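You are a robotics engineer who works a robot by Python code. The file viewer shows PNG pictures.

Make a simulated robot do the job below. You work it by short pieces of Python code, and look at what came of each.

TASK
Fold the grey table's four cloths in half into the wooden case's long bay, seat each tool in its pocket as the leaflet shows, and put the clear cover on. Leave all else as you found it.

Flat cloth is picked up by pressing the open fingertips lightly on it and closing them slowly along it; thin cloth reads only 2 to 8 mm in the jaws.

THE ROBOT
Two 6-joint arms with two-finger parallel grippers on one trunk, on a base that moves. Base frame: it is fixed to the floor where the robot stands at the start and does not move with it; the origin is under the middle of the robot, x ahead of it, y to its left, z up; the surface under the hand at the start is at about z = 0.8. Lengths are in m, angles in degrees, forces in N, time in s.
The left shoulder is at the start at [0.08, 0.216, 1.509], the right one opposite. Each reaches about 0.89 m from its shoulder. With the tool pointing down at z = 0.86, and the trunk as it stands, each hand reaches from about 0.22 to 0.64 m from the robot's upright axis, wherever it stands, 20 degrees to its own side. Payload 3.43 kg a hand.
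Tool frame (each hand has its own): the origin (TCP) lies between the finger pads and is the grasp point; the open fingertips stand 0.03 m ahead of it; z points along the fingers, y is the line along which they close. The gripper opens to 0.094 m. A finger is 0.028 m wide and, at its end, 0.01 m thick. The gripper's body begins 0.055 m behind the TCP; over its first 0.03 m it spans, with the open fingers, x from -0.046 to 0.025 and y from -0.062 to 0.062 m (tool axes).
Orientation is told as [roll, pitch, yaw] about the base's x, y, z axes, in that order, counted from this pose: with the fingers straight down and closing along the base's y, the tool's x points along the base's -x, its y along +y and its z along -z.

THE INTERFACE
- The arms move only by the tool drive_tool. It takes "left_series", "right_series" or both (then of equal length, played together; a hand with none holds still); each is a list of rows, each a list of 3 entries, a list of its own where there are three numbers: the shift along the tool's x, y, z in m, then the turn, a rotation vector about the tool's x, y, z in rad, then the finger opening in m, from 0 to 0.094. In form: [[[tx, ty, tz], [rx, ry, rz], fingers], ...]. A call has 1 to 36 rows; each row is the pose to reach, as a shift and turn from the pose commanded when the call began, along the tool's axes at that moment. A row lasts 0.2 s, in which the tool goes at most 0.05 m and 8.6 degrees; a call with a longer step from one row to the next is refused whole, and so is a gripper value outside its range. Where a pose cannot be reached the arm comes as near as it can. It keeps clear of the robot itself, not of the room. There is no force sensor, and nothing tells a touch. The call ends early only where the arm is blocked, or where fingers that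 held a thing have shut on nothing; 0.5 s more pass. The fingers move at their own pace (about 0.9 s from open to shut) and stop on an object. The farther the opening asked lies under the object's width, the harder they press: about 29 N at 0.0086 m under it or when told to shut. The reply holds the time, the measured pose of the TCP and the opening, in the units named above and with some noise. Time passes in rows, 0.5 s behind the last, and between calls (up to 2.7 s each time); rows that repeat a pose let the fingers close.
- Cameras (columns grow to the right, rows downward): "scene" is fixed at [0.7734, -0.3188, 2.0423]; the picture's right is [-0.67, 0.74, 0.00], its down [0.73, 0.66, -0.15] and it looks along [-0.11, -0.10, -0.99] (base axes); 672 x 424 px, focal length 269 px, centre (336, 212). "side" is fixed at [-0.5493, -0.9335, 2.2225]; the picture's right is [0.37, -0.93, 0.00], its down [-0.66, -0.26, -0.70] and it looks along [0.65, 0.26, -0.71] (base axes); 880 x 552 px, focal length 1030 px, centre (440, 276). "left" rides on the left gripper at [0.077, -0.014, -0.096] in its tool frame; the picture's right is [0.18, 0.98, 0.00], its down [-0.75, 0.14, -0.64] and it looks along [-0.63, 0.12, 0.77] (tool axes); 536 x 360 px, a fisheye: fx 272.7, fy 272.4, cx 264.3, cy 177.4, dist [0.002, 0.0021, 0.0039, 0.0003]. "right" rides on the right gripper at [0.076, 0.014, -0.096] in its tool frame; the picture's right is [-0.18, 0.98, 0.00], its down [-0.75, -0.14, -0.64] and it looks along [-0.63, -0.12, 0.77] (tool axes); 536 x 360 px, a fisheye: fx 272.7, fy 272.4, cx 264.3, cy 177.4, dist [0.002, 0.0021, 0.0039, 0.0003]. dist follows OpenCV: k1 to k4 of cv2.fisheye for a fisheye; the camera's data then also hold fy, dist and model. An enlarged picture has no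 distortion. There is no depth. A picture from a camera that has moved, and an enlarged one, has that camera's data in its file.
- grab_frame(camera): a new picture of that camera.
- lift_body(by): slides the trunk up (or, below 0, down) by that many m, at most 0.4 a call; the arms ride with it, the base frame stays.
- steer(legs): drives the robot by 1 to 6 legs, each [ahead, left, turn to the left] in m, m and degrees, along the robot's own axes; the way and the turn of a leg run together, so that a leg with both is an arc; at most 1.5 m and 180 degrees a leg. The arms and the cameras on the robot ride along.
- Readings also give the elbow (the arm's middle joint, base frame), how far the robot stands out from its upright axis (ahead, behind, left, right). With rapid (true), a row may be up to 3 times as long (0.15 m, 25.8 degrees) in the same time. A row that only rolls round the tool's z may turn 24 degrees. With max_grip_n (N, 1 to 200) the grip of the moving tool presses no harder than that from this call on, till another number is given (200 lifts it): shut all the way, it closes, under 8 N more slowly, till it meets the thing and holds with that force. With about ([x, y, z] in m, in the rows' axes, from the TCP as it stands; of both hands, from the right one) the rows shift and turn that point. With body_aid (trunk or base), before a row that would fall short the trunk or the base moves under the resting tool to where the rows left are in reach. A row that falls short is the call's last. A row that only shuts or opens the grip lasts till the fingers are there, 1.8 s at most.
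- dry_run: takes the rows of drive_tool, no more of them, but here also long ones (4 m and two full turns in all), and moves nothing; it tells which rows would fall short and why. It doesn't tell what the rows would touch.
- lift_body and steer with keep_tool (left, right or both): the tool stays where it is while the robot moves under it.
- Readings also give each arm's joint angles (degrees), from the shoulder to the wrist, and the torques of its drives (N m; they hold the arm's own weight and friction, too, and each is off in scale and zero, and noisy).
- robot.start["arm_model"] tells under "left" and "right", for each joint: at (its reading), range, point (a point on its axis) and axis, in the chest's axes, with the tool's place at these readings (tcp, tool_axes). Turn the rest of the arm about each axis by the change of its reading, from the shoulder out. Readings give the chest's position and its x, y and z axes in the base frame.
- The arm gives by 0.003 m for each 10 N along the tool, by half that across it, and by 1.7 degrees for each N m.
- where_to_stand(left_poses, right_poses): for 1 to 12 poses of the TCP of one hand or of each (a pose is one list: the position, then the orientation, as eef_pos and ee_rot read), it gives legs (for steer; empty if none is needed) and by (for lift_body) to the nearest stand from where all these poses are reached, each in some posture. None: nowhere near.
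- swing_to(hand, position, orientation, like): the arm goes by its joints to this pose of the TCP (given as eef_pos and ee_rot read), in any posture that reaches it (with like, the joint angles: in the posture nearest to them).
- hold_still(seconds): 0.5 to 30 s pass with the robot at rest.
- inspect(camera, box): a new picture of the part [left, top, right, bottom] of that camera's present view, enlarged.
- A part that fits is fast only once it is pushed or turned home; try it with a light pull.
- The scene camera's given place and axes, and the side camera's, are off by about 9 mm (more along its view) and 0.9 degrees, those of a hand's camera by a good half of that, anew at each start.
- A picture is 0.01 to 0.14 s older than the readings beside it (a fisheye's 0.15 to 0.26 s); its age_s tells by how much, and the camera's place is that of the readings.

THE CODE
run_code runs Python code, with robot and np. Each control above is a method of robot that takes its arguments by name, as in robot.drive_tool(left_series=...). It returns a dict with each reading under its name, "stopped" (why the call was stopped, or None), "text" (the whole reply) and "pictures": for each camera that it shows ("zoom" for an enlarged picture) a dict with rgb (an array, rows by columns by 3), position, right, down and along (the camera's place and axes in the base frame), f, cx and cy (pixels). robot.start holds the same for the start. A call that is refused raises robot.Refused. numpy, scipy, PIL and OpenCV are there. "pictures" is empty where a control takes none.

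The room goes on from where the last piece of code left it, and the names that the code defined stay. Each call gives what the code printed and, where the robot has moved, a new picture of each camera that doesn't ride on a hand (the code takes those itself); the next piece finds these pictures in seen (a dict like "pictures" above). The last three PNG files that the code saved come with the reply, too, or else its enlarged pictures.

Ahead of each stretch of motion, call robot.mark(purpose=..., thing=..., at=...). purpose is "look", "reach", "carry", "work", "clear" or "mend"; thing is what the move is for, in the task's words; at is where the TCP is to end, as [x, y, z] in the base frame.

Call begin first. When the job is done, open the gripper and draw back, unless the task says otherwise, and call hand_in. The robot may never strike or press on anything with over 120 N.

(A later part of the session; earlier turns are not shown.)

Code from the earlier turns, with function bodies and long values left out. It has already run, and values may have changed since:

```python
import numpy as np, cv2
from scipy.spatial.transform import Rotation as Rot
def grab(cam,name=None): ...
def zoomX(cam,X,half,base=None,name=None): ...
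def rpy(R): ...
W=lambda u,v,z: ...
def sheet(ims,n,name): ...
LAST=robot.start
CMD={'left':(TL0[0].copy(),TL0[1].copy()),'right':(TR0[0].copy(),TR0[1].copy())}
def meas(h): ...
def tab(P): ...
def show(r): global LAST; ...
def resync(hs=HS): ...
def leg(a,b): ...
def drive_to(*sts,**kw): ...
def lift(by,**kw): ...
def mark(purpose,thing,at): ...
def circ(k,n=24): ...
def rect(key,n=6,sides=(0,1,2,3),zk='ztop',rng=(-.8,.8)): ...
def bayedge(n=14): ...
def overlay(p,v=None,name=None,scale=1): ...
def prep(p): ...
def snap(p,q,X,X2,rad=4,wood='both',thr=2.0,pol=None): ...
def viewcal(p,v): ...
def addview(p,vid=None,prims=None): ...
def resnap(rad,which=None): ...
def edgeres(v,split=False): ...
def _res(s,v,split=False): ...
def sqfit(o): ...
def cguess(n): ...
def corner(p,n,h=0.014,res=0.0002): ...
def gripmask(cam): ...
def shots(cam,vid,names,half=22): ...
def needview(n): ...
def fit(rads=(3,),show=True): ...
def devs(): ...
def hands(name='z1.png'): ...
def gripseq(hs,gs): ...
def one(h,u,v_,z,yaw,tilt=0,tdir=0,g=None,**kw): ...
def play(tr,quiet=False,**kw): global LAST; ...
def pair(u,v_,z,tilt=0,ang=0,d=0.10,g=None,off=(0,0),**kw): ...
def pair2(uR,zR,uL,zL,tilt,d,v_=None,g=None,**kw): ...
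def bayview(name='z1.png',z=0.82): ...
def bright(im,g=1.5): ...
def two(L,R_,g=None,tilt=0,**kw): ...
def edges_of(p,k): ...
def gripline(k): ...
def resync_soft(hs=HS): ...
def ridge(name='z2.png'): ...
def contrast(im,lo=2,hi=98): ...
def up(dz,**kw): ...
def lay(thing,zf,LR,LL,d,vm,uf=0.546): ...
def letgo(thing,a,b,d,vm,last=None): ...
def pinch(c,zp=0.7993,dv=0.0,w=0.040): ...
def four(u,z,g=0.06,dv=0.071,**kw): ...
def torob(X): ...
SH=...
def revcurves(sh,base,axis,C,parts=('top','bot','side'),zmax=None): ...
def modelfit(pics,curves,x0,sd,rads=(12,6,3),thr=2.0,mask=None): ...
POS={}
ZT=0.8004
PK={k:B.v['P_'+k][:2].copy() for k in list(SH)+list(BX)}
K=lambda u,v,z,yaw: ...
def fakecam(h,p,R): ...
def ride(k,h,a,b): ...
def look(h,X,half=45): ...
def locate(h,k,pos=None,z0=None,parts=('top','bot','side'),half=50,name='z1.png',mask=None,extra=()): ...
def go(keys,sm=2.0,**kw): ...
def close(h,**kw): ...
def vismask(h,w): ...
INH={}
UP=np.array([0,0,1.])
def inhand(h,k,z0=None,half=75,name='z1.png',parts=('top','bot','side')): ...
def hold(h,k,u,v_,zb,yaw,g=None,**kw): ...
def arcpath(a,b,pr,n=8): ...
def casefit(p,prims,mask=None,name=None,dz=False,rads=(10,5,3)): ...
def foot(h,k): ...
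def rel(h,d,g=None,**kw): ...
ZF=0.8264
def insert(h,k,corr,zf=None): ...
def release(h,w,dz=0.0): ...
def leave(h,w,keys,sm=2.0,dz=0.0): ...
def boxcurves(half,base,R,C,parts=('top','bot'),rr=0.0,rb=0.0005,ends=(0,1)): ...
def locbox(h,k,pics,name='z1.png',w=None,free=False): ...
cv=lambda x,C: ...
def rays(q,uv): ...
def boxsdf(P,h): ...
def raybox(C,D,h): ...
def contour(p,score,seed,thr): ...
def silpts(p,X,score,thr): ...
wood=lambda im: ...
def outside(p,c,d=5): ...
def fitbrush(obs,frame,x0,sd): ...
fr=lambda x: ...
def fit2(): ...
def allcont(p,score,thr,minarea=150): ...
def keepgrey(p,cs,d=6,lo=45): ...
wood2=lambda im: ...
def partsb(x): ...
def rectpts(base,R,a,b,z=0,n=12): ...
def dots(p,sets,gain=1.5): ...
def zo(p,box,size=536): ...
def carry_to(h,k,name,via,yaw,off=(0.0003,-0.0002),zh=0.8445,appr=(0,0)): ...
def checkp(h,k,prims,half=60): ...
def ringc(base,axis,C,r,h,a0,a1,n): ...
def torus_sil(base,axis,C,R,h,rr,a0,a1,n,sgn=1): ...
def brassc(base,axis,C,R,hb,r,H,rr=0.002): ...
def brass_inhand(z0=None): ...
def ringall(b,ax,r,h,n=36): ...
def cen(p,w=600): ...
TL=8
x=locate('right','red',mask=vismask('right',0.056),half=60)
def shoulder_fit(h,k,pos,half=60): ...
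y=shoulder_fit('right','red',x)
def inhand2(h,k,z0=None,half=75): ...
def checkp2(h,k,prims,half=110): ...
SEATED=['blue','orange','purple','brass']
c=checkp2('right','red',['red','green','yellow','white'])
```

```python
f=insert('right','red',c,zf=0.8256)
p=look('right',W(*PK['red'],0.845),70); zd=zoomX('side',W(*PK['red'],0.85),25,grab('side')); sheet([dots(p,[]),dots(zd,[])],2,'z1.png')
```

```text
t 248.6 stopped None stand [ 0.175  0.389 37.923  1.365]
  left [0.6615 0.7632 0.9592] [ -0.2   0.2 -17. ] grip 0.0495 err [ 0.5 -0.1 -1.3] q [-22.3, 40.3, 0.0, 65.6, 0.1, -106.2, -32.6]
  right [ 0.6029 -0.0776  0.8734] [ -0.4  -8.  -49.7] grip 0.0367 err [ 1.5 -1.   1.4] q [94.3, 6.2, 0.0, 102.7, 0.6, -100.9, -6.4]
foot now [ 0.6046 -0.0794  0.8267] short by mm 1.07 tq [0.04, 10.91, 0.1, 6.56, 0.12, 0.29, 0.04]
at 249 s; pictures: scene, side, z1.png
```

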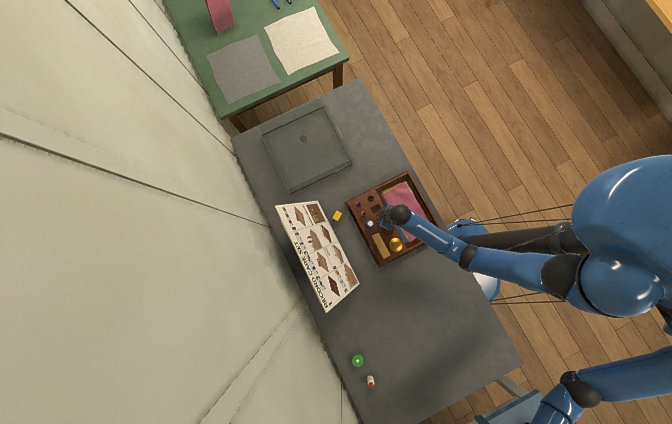

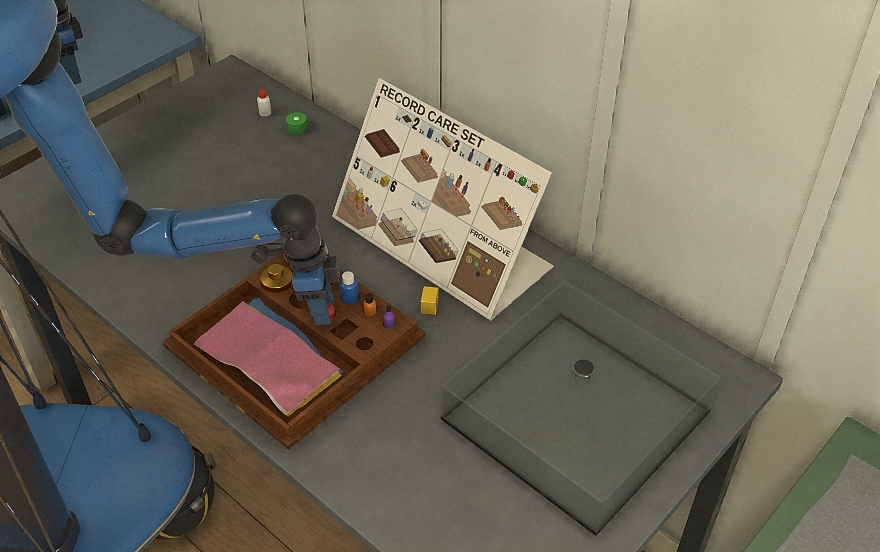

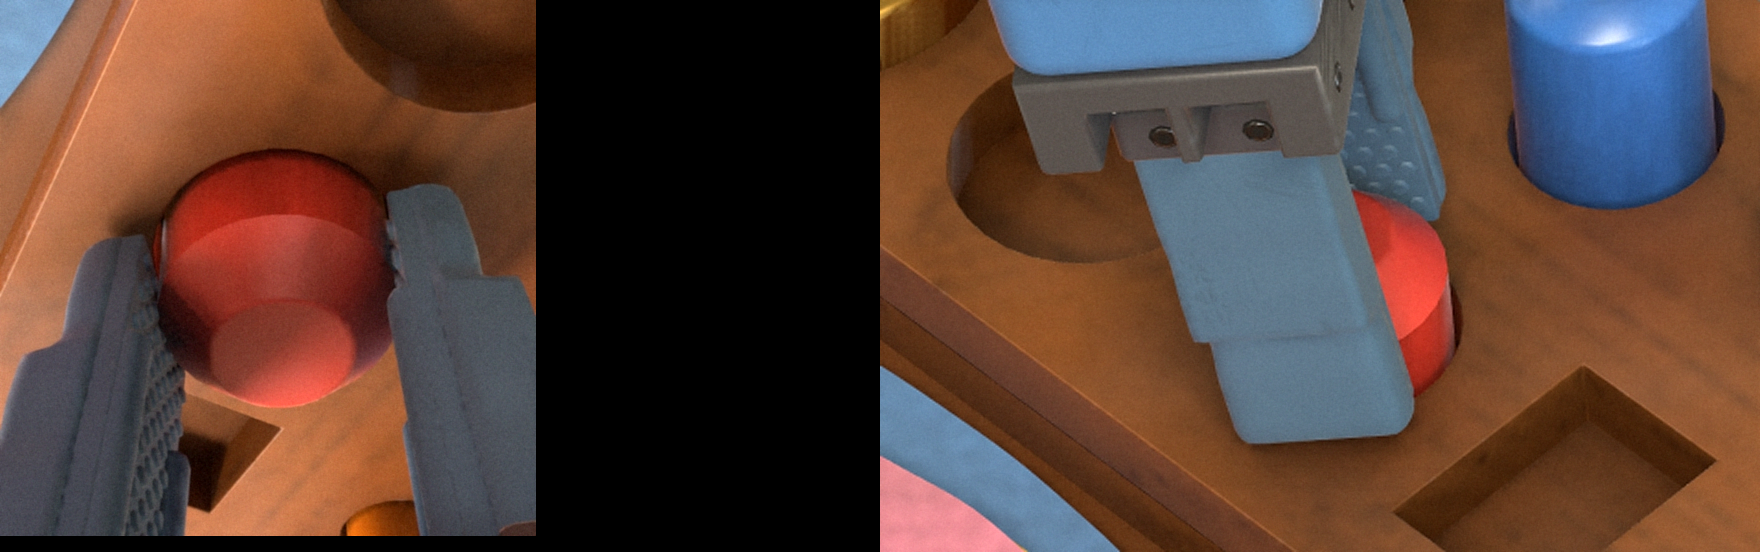

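```python
SEATED.append('red')
p_=tab(CMD['right'])[0]
mark('clear','red tool',(p_[0],p_[1]+0.01,p_[2]+0.05))
leave('right',0.048,[rel('right',[0,0,0.024],g=0.048,v=0.03),rel('right',[-0.002,0.012,0.047],g=0.048)],sm=1.5)
resync_soft(('right',))
g=POS['green']; az=12
mark('reach','green tool',(*g,0.848))
go([one('right',0.615,0.0,0.897,-45,TL,-45,g=0.052),one('right',0.70,0.12,0.897,-25,TL,-25,g=0.06),one('right',g[0]-0.03,g[1]-0.022,0.868,az-2,TL,az-2,g=0.066),one('right',g[0]+0.0015,g[1]+0.0005,0.848,az,TL,az,g=0.066,v=0.022)],sm=2.0)
x=locate('right','green',mask=vismask('right',0.066),half=60)
zoomX('side',W(*PK['red'],0.85),40,grab('side'),'z2.png');
```

```text
t 250.3 stopped None stand [ 0.175  0.389 37.924  1.365]
  left [0.6615 0.7634 0.9592] [ -0.2   0.2 -17. ] grip 0.0495 err [ 0.4  0.  -1.3] q [-22.3, 40.3, 0.0, 65.6, 0.1, -106.2, -32.6]
  right [ 0.6009 -0.0655  0.9201] [ -0.4  -8.1 -49.7] grip 0.0484 err [ 1.4 -1.   1.1] q [93.5, 6.5, 0.0, 111.0, 0.4, -109.4, -5.7]
t 253.9 stopped None stand [ 0.175  0.389 37.923  1.365]
  left [0.6618 0.7633 0.959 ] [ -0.2   0.2 -17. ] grip 0.0495 err [ 0.8 -0.  -1.5] q [-22.3, 40.3, 0.0, 65.6, 0.1, -106.2, -32.6]
  right [0.9692 0.4007 0.8813] [ 0.6 -7.9 11.6] grip 0.0667 err [ 0.6 -0.8  3.6] q [25.6, 41.2, 0.0, 49.7, 0.5, -83.0, 0.7]
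green seen at [0.9725 0.4034] diff mm [1.3 1.5] n 21 med 0.64 px inl 0.71
at 254 s; pictures: scene, side, z1.png, z2.png
```

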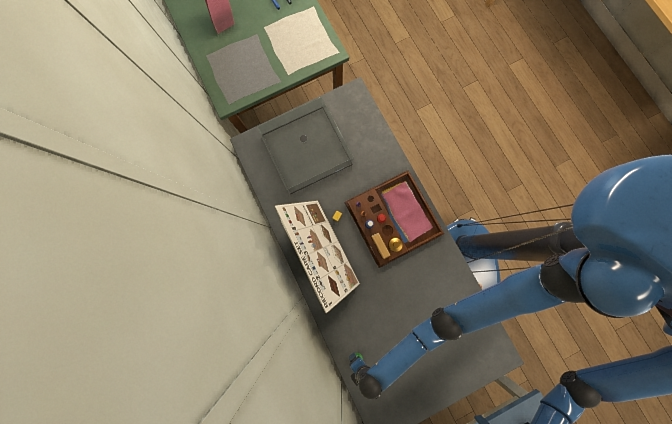

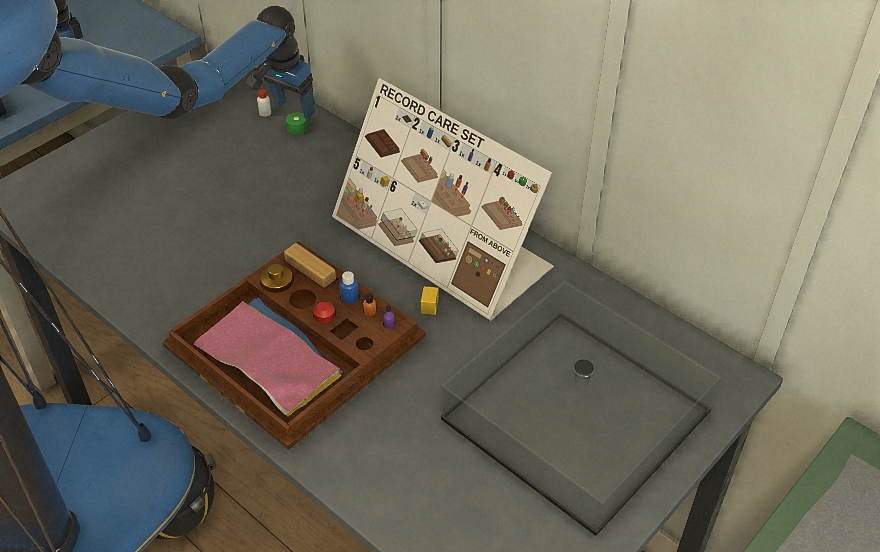

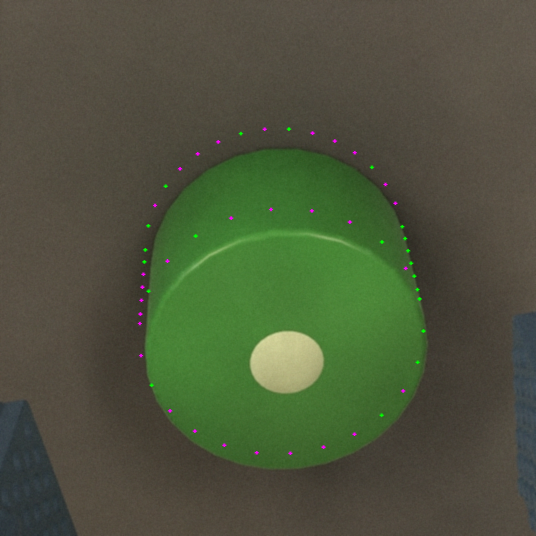

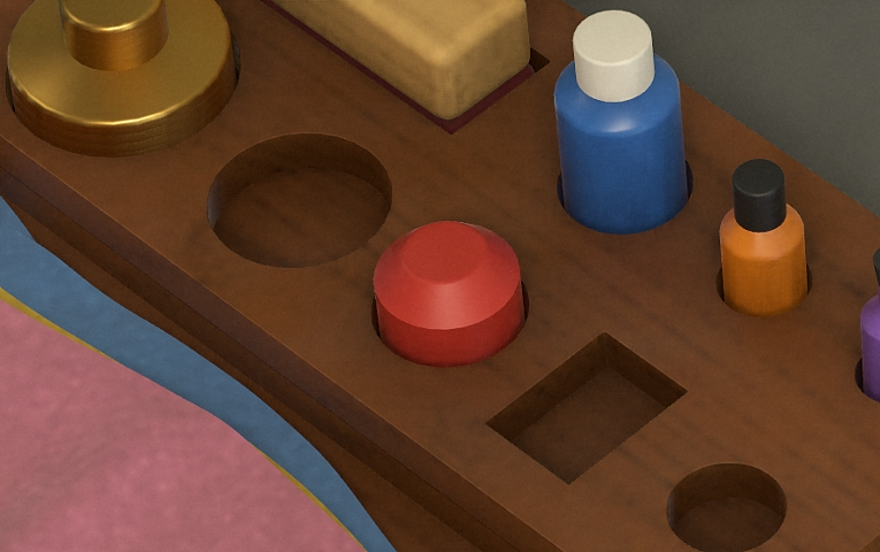

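```python
print(tab(meas('right'))[0],tab(CMD['right'])[0])
show(robot.hold_still(seconds=0.5))
x=locate('right','green',pos=np.array([0.9735,0.4025]),mask=vismask('right',0.066),half=60)
```

```text
[0.96922498 0.4010003  0.8813038 ] [0.96865951 0.4014488  0.87770804]
t 254.4 stopped None stand [ 0.175  0.389 37.924  1.365]
  left [0.6617 0.7634 0.9591] [ -0.2   0.2 -17. ] grip 0.0495 err [ 0.6  0.  -1.4] q [-22.3, 40.3, 0.0, 65.6, 0.1, -106.2, -32.6]
  right [0.9693 0.4008 0.8806] [ 0.6 -8.  11.5] grip 0.0667 err [ 0.6 -0.7  2.9] q [25.6, 41.2, 0.0, 49.6, 0.5, -82.7, 0.7]
green seen at [0.9732 0.403 ] diff mm [-0.3  0.5] n 51 med 0.43 px inl 0.92
at 254 s; pictures: scene, side, z1.png
```

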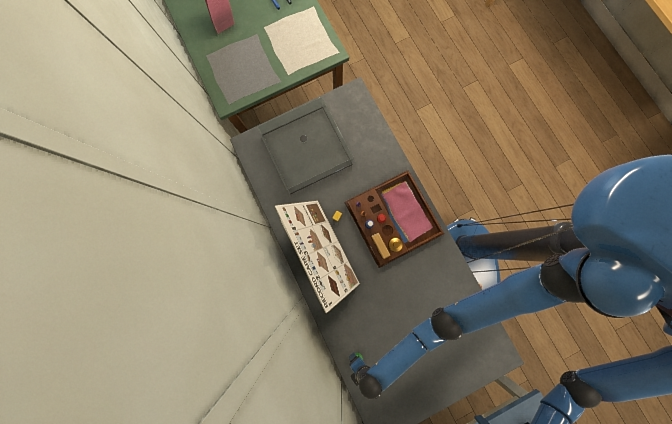

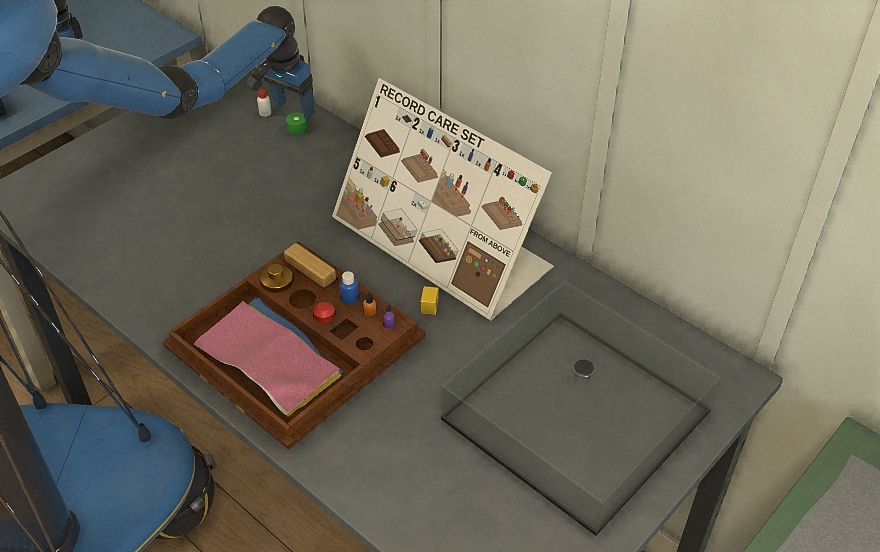

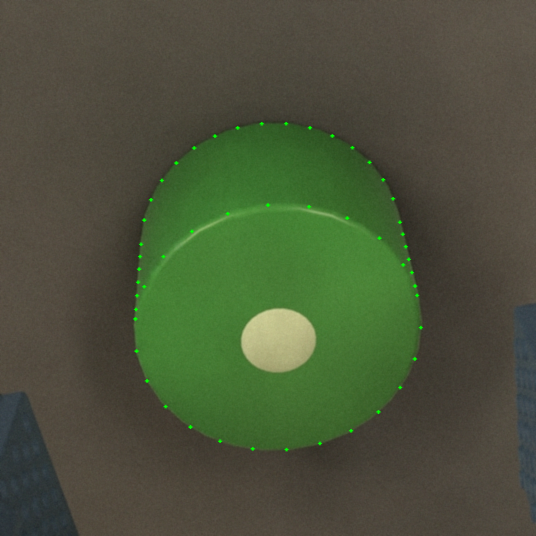

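```python
resync(('right',)); POS['green']=x.copy(); e=np.array([np.cos(np.radians(az)),np.sin(np.radians(az))])
mark('reach','green tool',(x[0]-0.004,x[1],0.847))
go([one('right',*(x+0.0003*e),0.836,az,TL,az,g=0.062,v=0.015),one('right',*(x+0.0006*e),0.8174,az,TL,az,g=0.057,v=0.012)],sm=1.5)
close('right')
inhand2('right','green',ZT);
```

```text
t 255.7 stopped None stand [ 0.175  0.389 37.923  1.365]
  left [0.6617 0.7634 0.9591] [ -0.2   0.2 -17. ] grip 0.0495 err [ 0.6  0.  -1.4] q [-22.3, 40.3, 0.0, 65.6, 0.1, -106.2, -32.6]
  right [0.9696 0.4015 0.8468] [-0.2 -7.9 12.4] grip 0.0573 err [-0.2 -0.7 -0.3] q [25.3, 43.1, 0.0, 40.0, -0.2, -75.1, 0.3]
t 257.3 stopped None stand [ 0.175  0.389 37.93   1.365]
  left [0.6615 0.7635 0.9591] [ -0.2   0.2 -17. ] grip 0.0495 err [ 0.5  0.2 -1.4] q [-22.3, 40.3, 0.0, 65.6, 0.1, -106.2, -32.6]
  right [0.9695 0.4015 0.847 ] [-0.2 -8.  12.4] grip 0.0441 err [-0.3 -0.8 -0.1] q [25.3, 43.0, 0.0, 40.1, -0.2, -75.1, 0.3]
green change mm [-0.93 -0.4 ] [ 3.62  0.06 46.56] n 32 med 0.49 px inl 0.97
at 257 s; pictures: scene, side, z1.png
```

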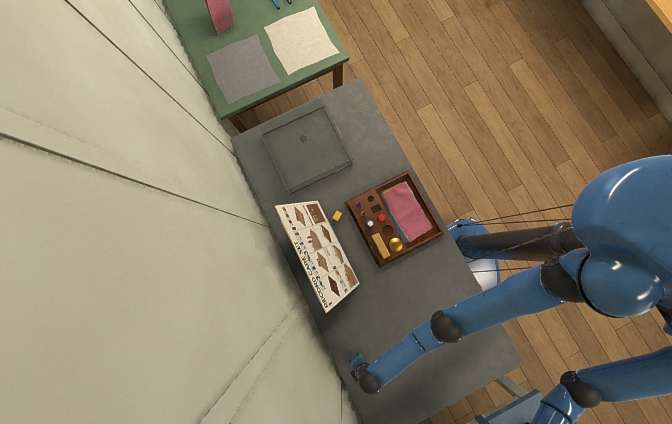

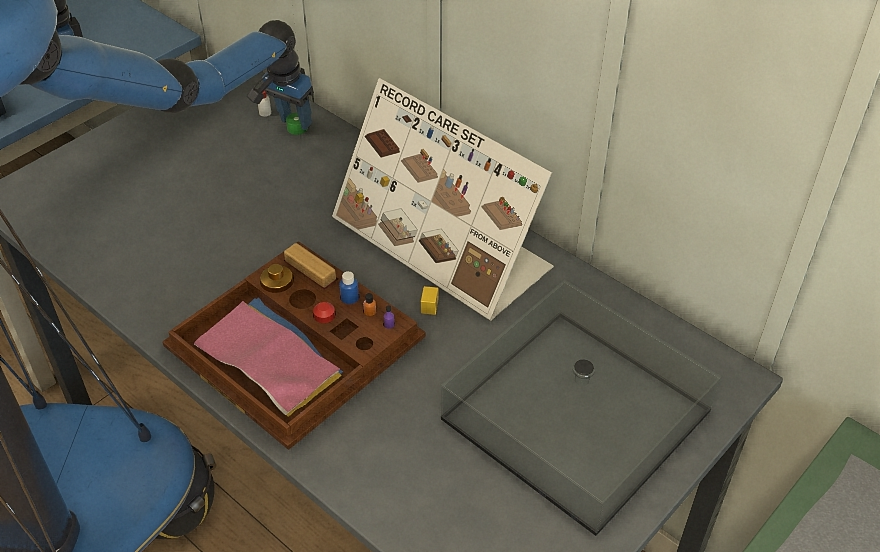

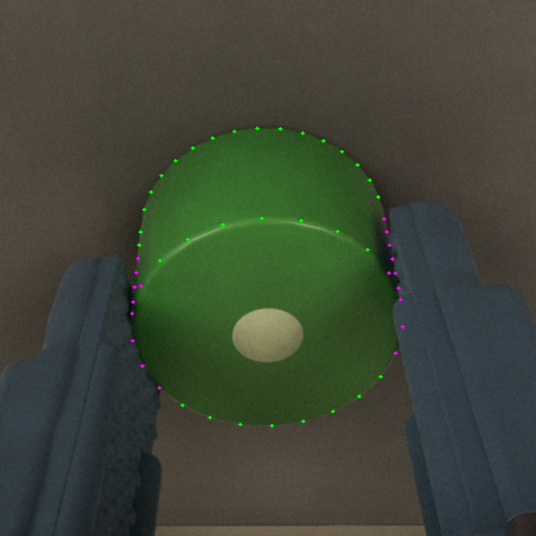

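```python
m=meas('right'); Rm=Rot.from_matrix(CMD['right'][1].T@m[1]).as_rotvec()
CMD['right']=(m[0],CMD['right'][1]@Rot.from_rotvec(Rm*0.65).as_matrix()); print(rpy(tab(CMD['right'])[1]))
carry_to('right','green','green tool',[(0.962,0.394,0.836,az-1,dict(v=0.03)),(0.84,0.27,0.872,-5),(0.68,0.09,0.886,-32),(0.608,-0.013,0.884,-45),(0.604,-0.021,0.868,-45,dict(v=0.022))],-45,off=(0.0005,0.0002),zh=0.846)
c=checkp2('right','green',['green','brass','red','yellow','white'])
```

```text
[-0.14429814 -8.02266729 12.20515934]
t 261.4 stopped None stand [ 0.175  0.389 37.923  1.365]
  left [0.6616 0.7631 0.9592] [ -0.2   0.2 -17. ] grip 0.0495 err [ 0.5 -0.2 -1.3] q [-22.3, 40.3, 0.0, 65.6, 0.1, -106.2, -32.6]
  right [ 0.603  -0.0209  0.8927] [ -0.3  -8.  -44.6] grip 0.0441 err [ 1.3 -1.1  0.1] q [89.5, -0.1, 0.0, 113.7, 0.7, -105.6, -6.7]
green change mm [ 0.02 -0.06] [3.590e+00 1.000e-02 4.656e+01] n 31 med 0.21 px inl 0.94
foot - pocket mm [ 2.07 -1.07] z 0.8462 tilt [0.05 0.17]
case offset mm [ 0.96  0.95 -0.  ] deg -0.0 n 12 med 0.16 px inl 1.00
correction mm [-1.11  2.02]
at 261 s; pictures: scene, side, z1.png, z2.png
```

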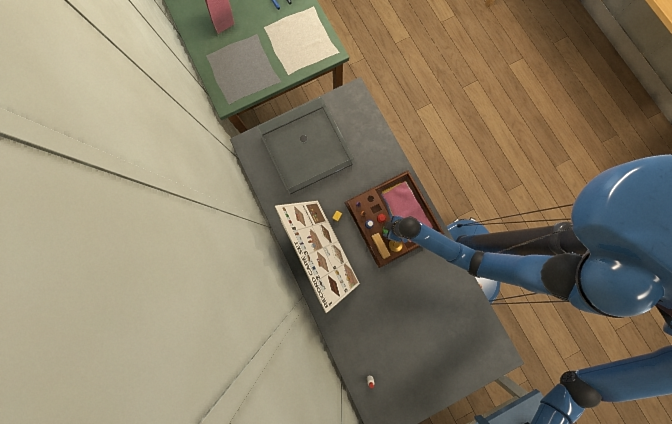

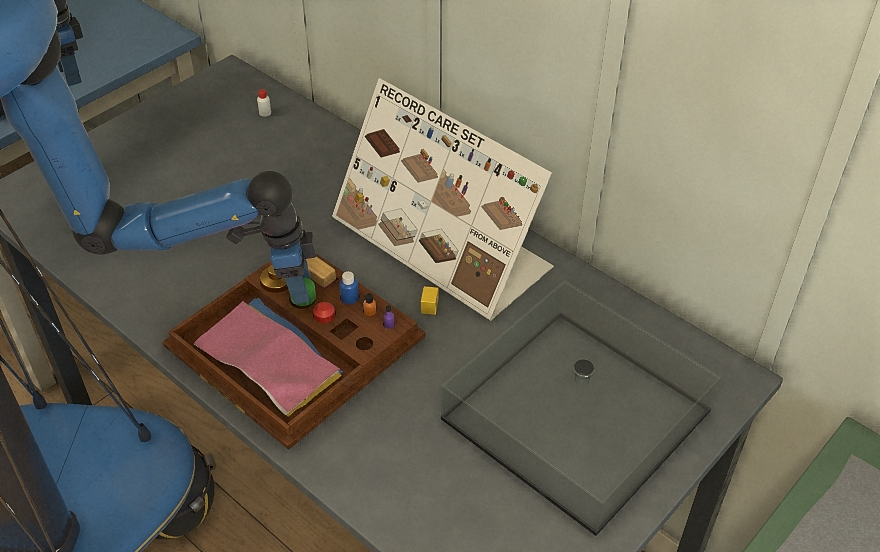

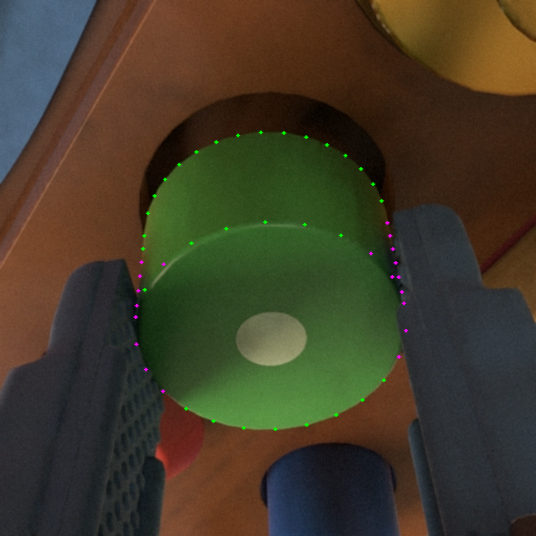

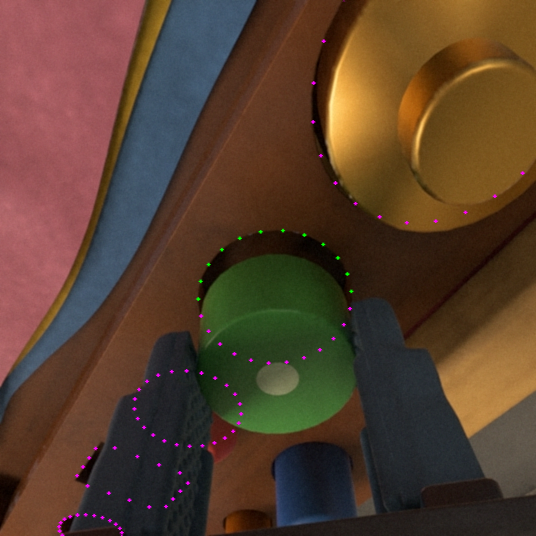

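```python
f=insert('right','green',c-[0.0002,0.0003],zf=0.8256)
p=look('right',W(*PK['green'],0.845),80); zd=zoomX('side',W(*PK['green'],0.85),30,grab('side')); sheet([dots(p,[]),dots(zd,[])],2,'z1.png')
```

```text
t 262.8 stopped None stand [ 0.175  0.389 37.923  1.365]
  left [0.6615 0.7633 0.9592] [ -0.2   0.2 -17. ] grip 0.0495 err [ 0.4 -0.  -1.3] q [-22.3, 40.3, 0.0, 65.6, 0.1, -106.2, -32.6]
  right [ 0.6015 -0.0194  0.8731] [ -0.3  -8.  -44.6] grip 0.0441 err [ 1.1 -1.4  1.1] q [89.5, -1.2, 0.0, 111.3, 0.7, -102.1, -6.8]
foot now [ 0.6038 -0.0218  0.8265] short by mm 0.92 tq [0.05, 8.72, 0.11, 6.72, 0.12, 0.07, 0.06]
at 263 s; pictures: scene, side, z1.png
```

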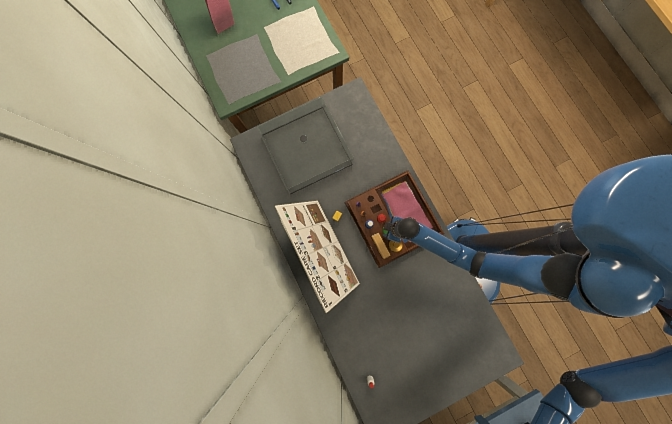

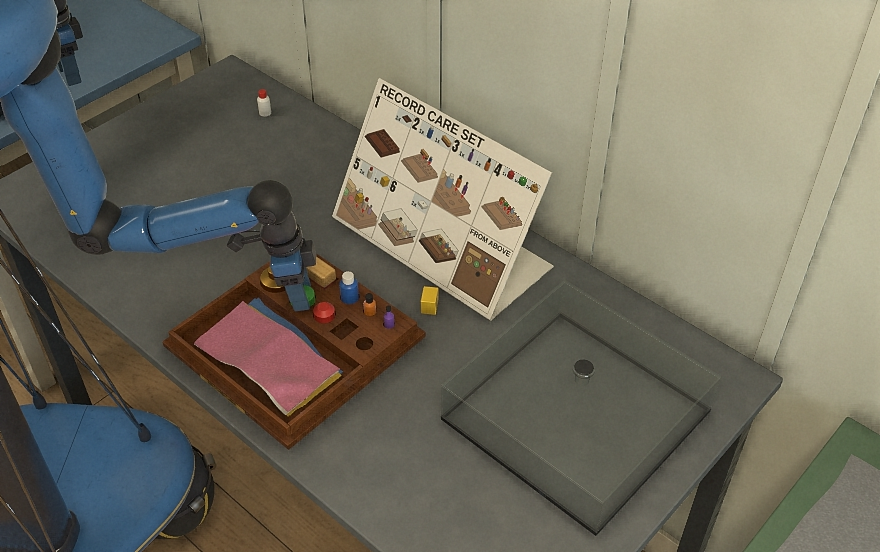

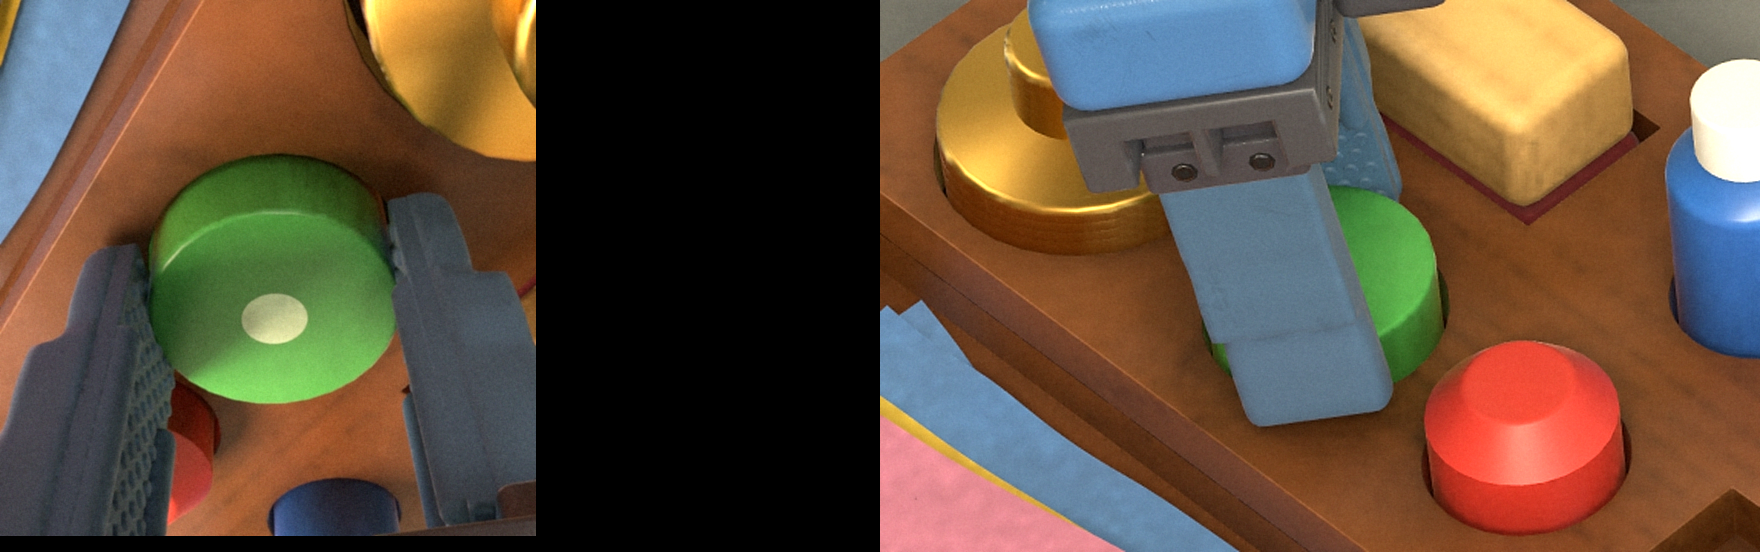

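```python
SEATED.append('green')
p_=tab(CMD['right'])[0]
mark('clear','green tool',(p_[0],p_[1]+0.003,p_[2]+0.05))
leave('right',0.054,[rel('right',[0,0,0.030],g=0.054,v=0.03),rel('right',[0.002,0.004,0.049],g=0.054)],sm=1.5)
g=POS['white']+[0.0018,0.001]; az=21; TL=10
mark('reach','white bottle',(*g,0.85))
go([one('right',0.68,0.09,0.897,-30,9,-30,g=0.05),one('right',g[0]-0.025,g[1]-0.03,0.884,az-3,TL,az-3,g=0.044),one('right',g[0]-0.004,g[1]-0.003,0.874,az,TL,az,g=0.044,v=0.025),one('right',g[0]-0.002,g[1]-0.001,0.871,az,TL,az,g=0.044,n=1)],sm=2.0)
x=locate('right','white',pos=g,mask=vismask('right',0.044),half=60)
zoomX('side',W(*PK['green'],0.85),40,grab('side'),'z2.png');
```

```text
t 264.5 stopped None stand [ 0.175  0.389 37.923  1.365]
  left [0.6616 0.7632 0.9592] [ -0.2   0.2 -17. ] grip 0.0495 err [ 0.6 -0.1 -1.3] q [-22.3, 40.3, 0.0, 65.6, 0.1, -106.2, -32.6]
  right [ 0.6035 -0.0145  0.9216] [ -0.4  -8.1 -44.6] grip 0.0542 err [ 1.  -0.5  0.6] q [88.7, 0.8, 0.0, 118.2, 0.6, -110.9, -5.9]
t 268.3 stopped None stand [ 0.175  0.389 37.923  1.365]
  left [0.6616 0.7633 0.9591] [ -0.2   0.2 -17. ] grip 0.0495 err [ 0.5 -0.  -1.4] q [-22.3, 40.3, 0.0, 65.6, 0.1, -106.2, -32.6]
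  right [0.9558 0.4961 0.9   ] [ 0.1 -9.7 21. ] grip 0.0452 err [ 0.5  0.2 -0.5] q [16.7, 43.1, 0.0, 49.5, 0.1, -82.8, 0.3]
white seen at [0.9619 0.4994] diff mm [-0.2  0.7] n 47 med 0.57 px inl 0.98
at 268 s; pictures: scene, side, z1.png, z2.png
```

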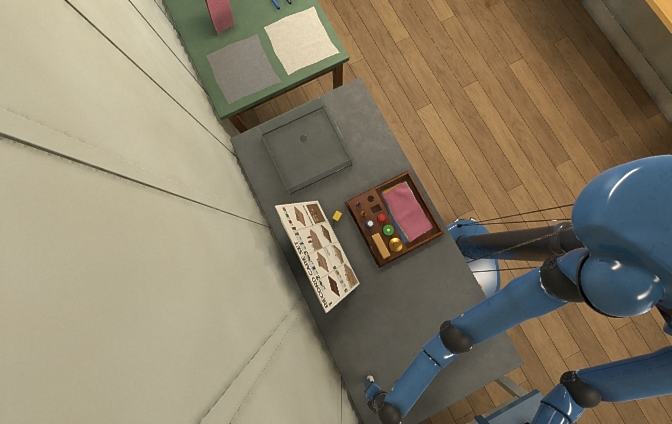

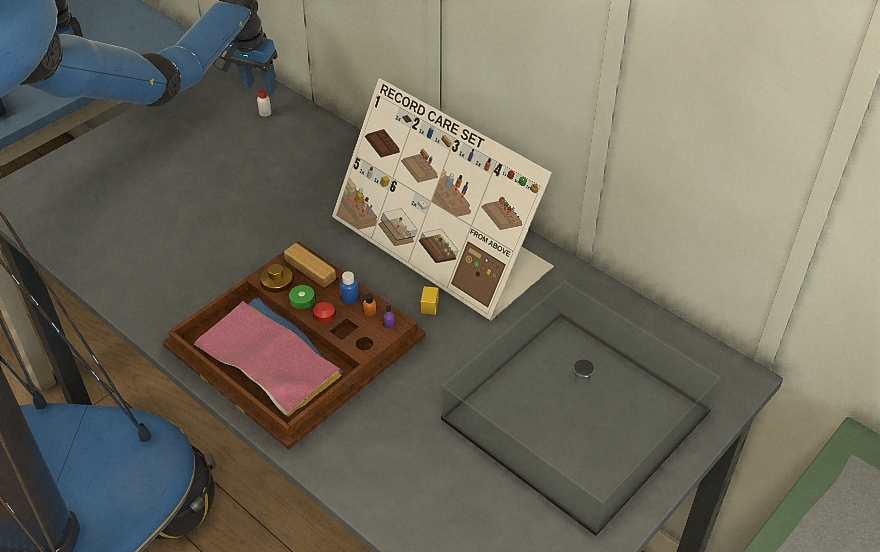

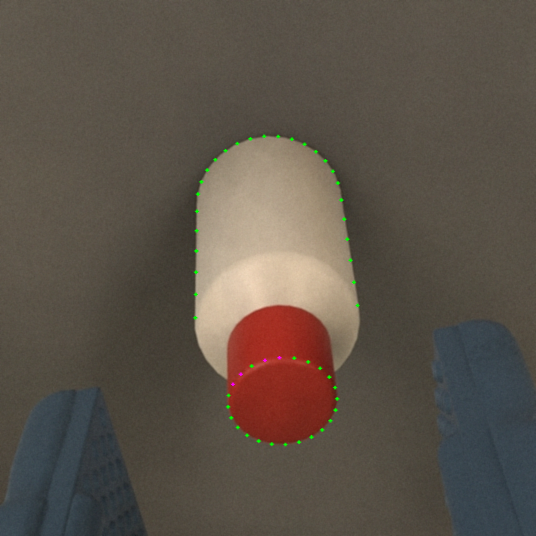

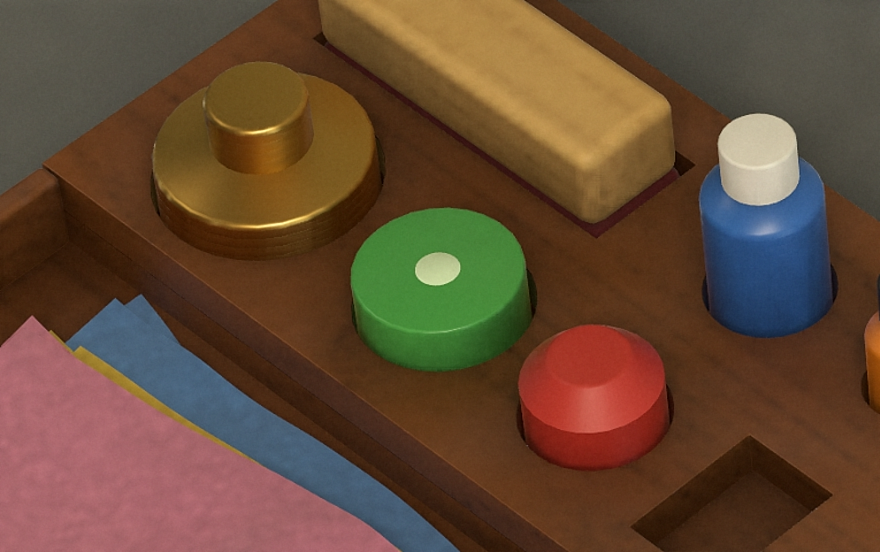

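```python
POS['white']=x.copy(); e=np.array([np.cos(np.radians(az)),np.sin(np.radians(az))])
mark('reach','white bottle',(x[0]-0.004,x[1],0.851))
go([one('right',*(x-0.001*e),0.852,az,TL,az,g=0.040,v=0.018),one('right',*(x+0.0008*e),0.8215,az,TL,az,g=0.038,v=0.014)],sm=1.5)
close('right')
inhand2('right','white',ZT);
```

```text
t 269.9 stopped None stand [ 0.175  0.389 37.923  1.365]
  left [0.6616 0.7633 0.9591] [ -0.2   0.2 -17. ] grip 0.0495 err [ 0.5 -0.  -1.4] q [-22.3, 40.3, 0.0, 65.6, 0.1, -106.2, -32.6]
  right [0.9576 0.498  0.8505] [-0.3 -9.9 21. ] grip 0.0371 err [-0.2  0.2 -0.5] q [16.4, 46.4, 0.0, 34.0, -0.4, -70.5, 0.6]
t 270.5 stopped None stand [ 0.175  0.389 37.917  1.365]
  left [0.6616 0.7631 0.9593] [ -0.2   0.2 -17. ] grip 0.0495 err [ 0.5 -0.2 -1.2] q [-22.3, 40.3, 0.0, 65.6, 0.1, -106.2, -32.6]
  right [0.9572 0.4977 0.8508] [-0.3 -9.9 21. ] grip 0.0257 err [-0.6 -0.2 -0.2] q [16.4, 46.2, 0.0, 34.4, -0.4, -70.7, 0.6]
white change mm [-1.07  0.52] [ 4.89  0.23 50.29] n 37 med 0.38 px inl 0.89
at 271 s; pictures: scene, side, z1.png
```

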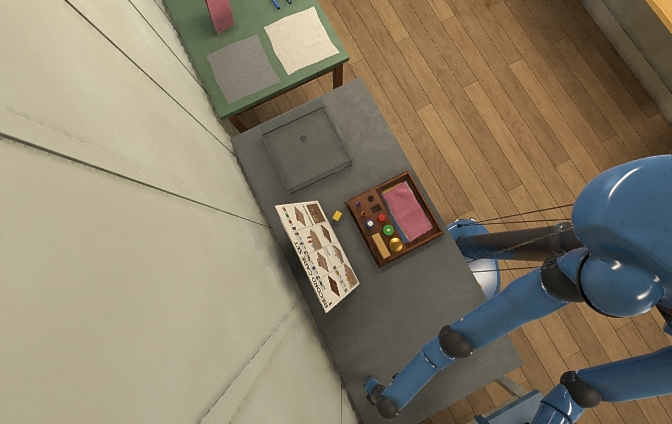

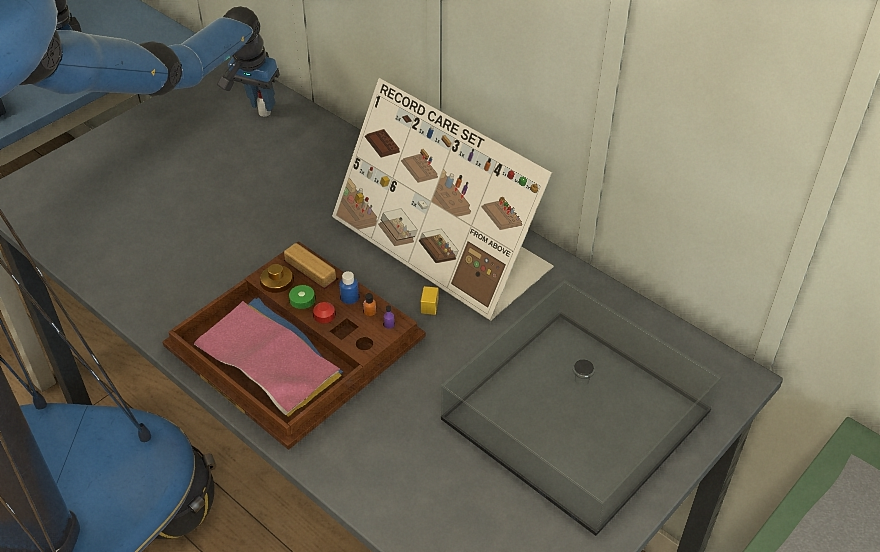

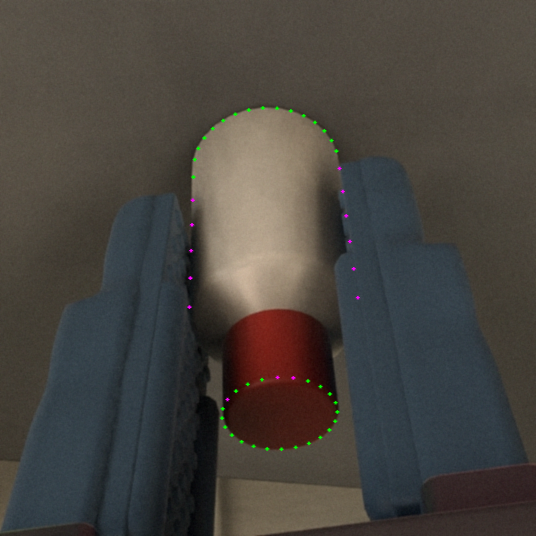

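```python
carry_to('right','white','white bottle',[(0.952,0.489,0.836,az-1,dict(v=0.03)),(0.82,0.30,0.872,0),(0.66,0.075,0.886,-35),(0.606,-0.03,0.884,-50),(0.603,-0.135,0.874,-58)],-58,off=(-0.0006,0.0014),appr=(0,0.004),zh=0.8455)
c=checkp2('right','white',['white','yellow'])
```

```text
t 275.3 stopped None stand [ 0.175  0.389 37.923  1.365]
  left [0.6615 0.7632 0.9592] [ -0.2   0.2 -17. ] grip 0.0495 err [ 0.5 -0.1 -1.3] q [-22.3, 40.3, 0.0, 65.6, 0.1, -106.2, -32.6]
  right [ 0.6022 -0.178   0.8964] [ -0.5 -10.1 -57.7] grip 0.0257 err [ 1.2 -0.9  0.5] q [100.7, 19.1, 0.0, 89.0, 0.4, -98.1, -4.9]
white change mm [0.08 0.04] [ 4.82  0.28 50.31] n 34 med 0.53 px inl 0.85
foot - pocket mm [1.07 0.1 ] z 0.846 tilt [0.08 0.29]
case offset mm [ 1.08 -0.15 -0.  ] deg -0.02 n 27 med 0.84 px inl 0.81
correction mm [ 0.01 -0.25]
at 275 s; pictures: scene, side, z1.png, z2.png
```

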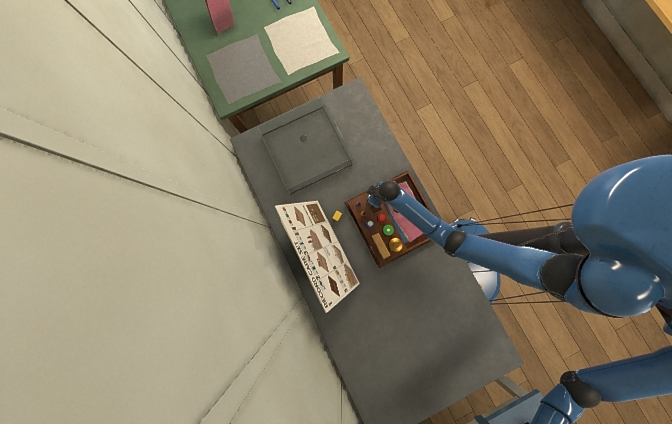

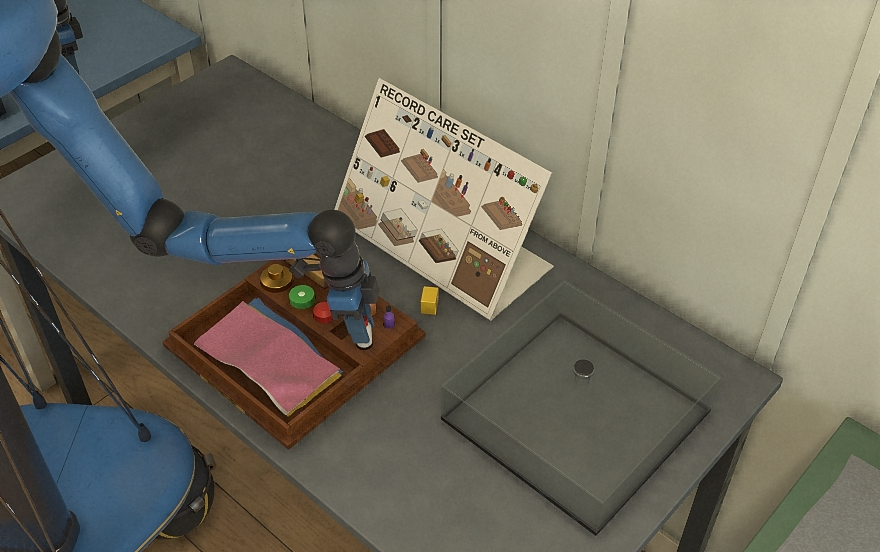

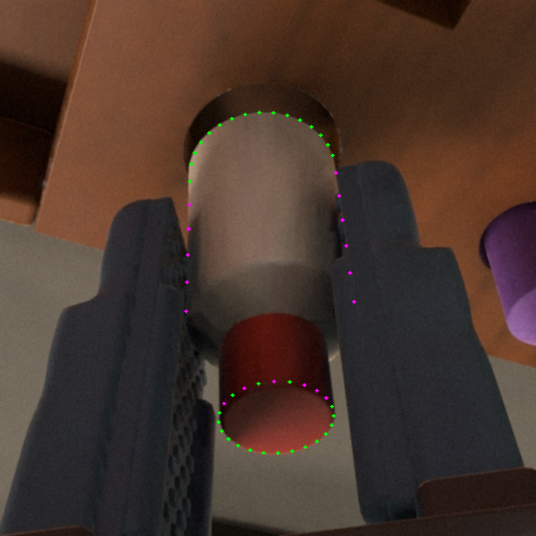

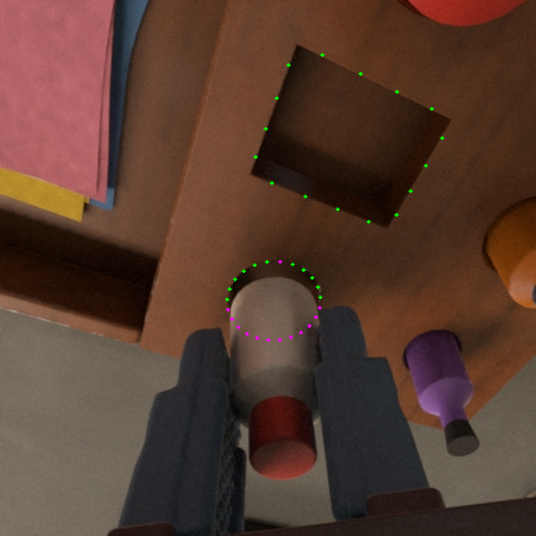

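```python
f=insert('right','white',c,zf=0.8256)
assert f[2]<0.8275
SEATED.append('white')
p_=tab(CMD['right'])[0]
mark('clear','white bottle',(p_[0],p_[1],p_[2]+0.057))
leave('right',0.038,[rel('right',[0,0.0015,0.035],g=0.038,v=0.03),rel('right',[0.002,0.002,0.057],g=0.040)],sm=1.5)
g=POS['yellow']; yw=g[2]-90; TL=7
mark('reach','yellow block',(g[0],g[1],0.848))
go([one('right',0.735,-0.186,0.902,yw,8,yw,g=0.054),one('right',g[0]-0.003,g[1],0.872,yw,TL,yw,g=0.056,v=0.03),one('right',g[0],g[1],0.853,yw,TL,yw,g=0.056,n=1.2),one('right',g[0],g[1],0.851,yw,TL,yw,g=0.056,n=0.8)],sm=2.0)
py=look('right',W(g[0],g[1],0.815),60); 
x=locbox('right','yellow',[py],free=True)
zoomX('side',W(*PK['white'],0.85),40,grab('side'),'z2.png');
```

```text
t 276.7 stopped None stand [ 0.175  0.389 37.923  1.365]
  left [0.6615 0.7633 0.9593] [ -0.2   0.2 -17. ] grip 0.0495 err [ 0.4 -0.  -1.2] q [-22.3, 40.3, 0.0, 65.6, 0.1, -106.2, -32.6]
  right [ 0.6019 -0.1788  0.8769] [ -0.5 -10.1 -57.7] grip 0.0257 err [ 1.  -1.4  1.4] q [100.7, 18.6, 0.0, 86.1, 0.4, -94.7, -5.0]
foot now [ 0.6045 -0.1825  0.8267] short by mm 1.05 tq [-0.65, 14.05, 0.11, 6.15, 0.1, 0.2, 0.1]
t 278.8 stopped None stand [ 0.175  0.389 37.923  1.365]
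  left [0.6615 0.7632 0.9592] [ -0.2   0.2 -17. ] grip 0.0495 err [ 0.5 -0.1 -1.3] q [-22.3, 40.3, 0.0, 65.6, 0.1, -106.2, -32.6]
  right [ 0.604  -0.1763  0.9329] [ -0.1 -10.  -57.7] grip 0.041 err [ 1.  -0.9  0.4] q [100.5, 20.5, 0.0, 93.7, 0.8, -104.2, -4.6]
t 281.1 stopped None stand [ 0.175  0.389 37.924  1.365]
  left [0.6616 0.7633 0.9592] [ -0.2   0.2 -17. ] grip 0.0495 err [ 0.5 -0.  -1.3] q [-22.3, 40.3, 0.0, 65.6, 0.1, -106.2, -32.6]
  right [ 0.7716 -0.1794  0.8808] [ -0.3  -7.1 -55.7] grip 0.0562 err [ 1.4 -0.6  0. ] q [85.6, 39.1, 0.0, 53.5, -1.2, -85.6, 8.0]
yellow [0.7744, -0.1817, 34.2327, 0.0324, 0.02, 0.0139] diff [2.06 0.18 0.17] n 36 med 0.06 px inl 1.00
at 281 s; pictures: scene, side, z1.png, z2.png
```

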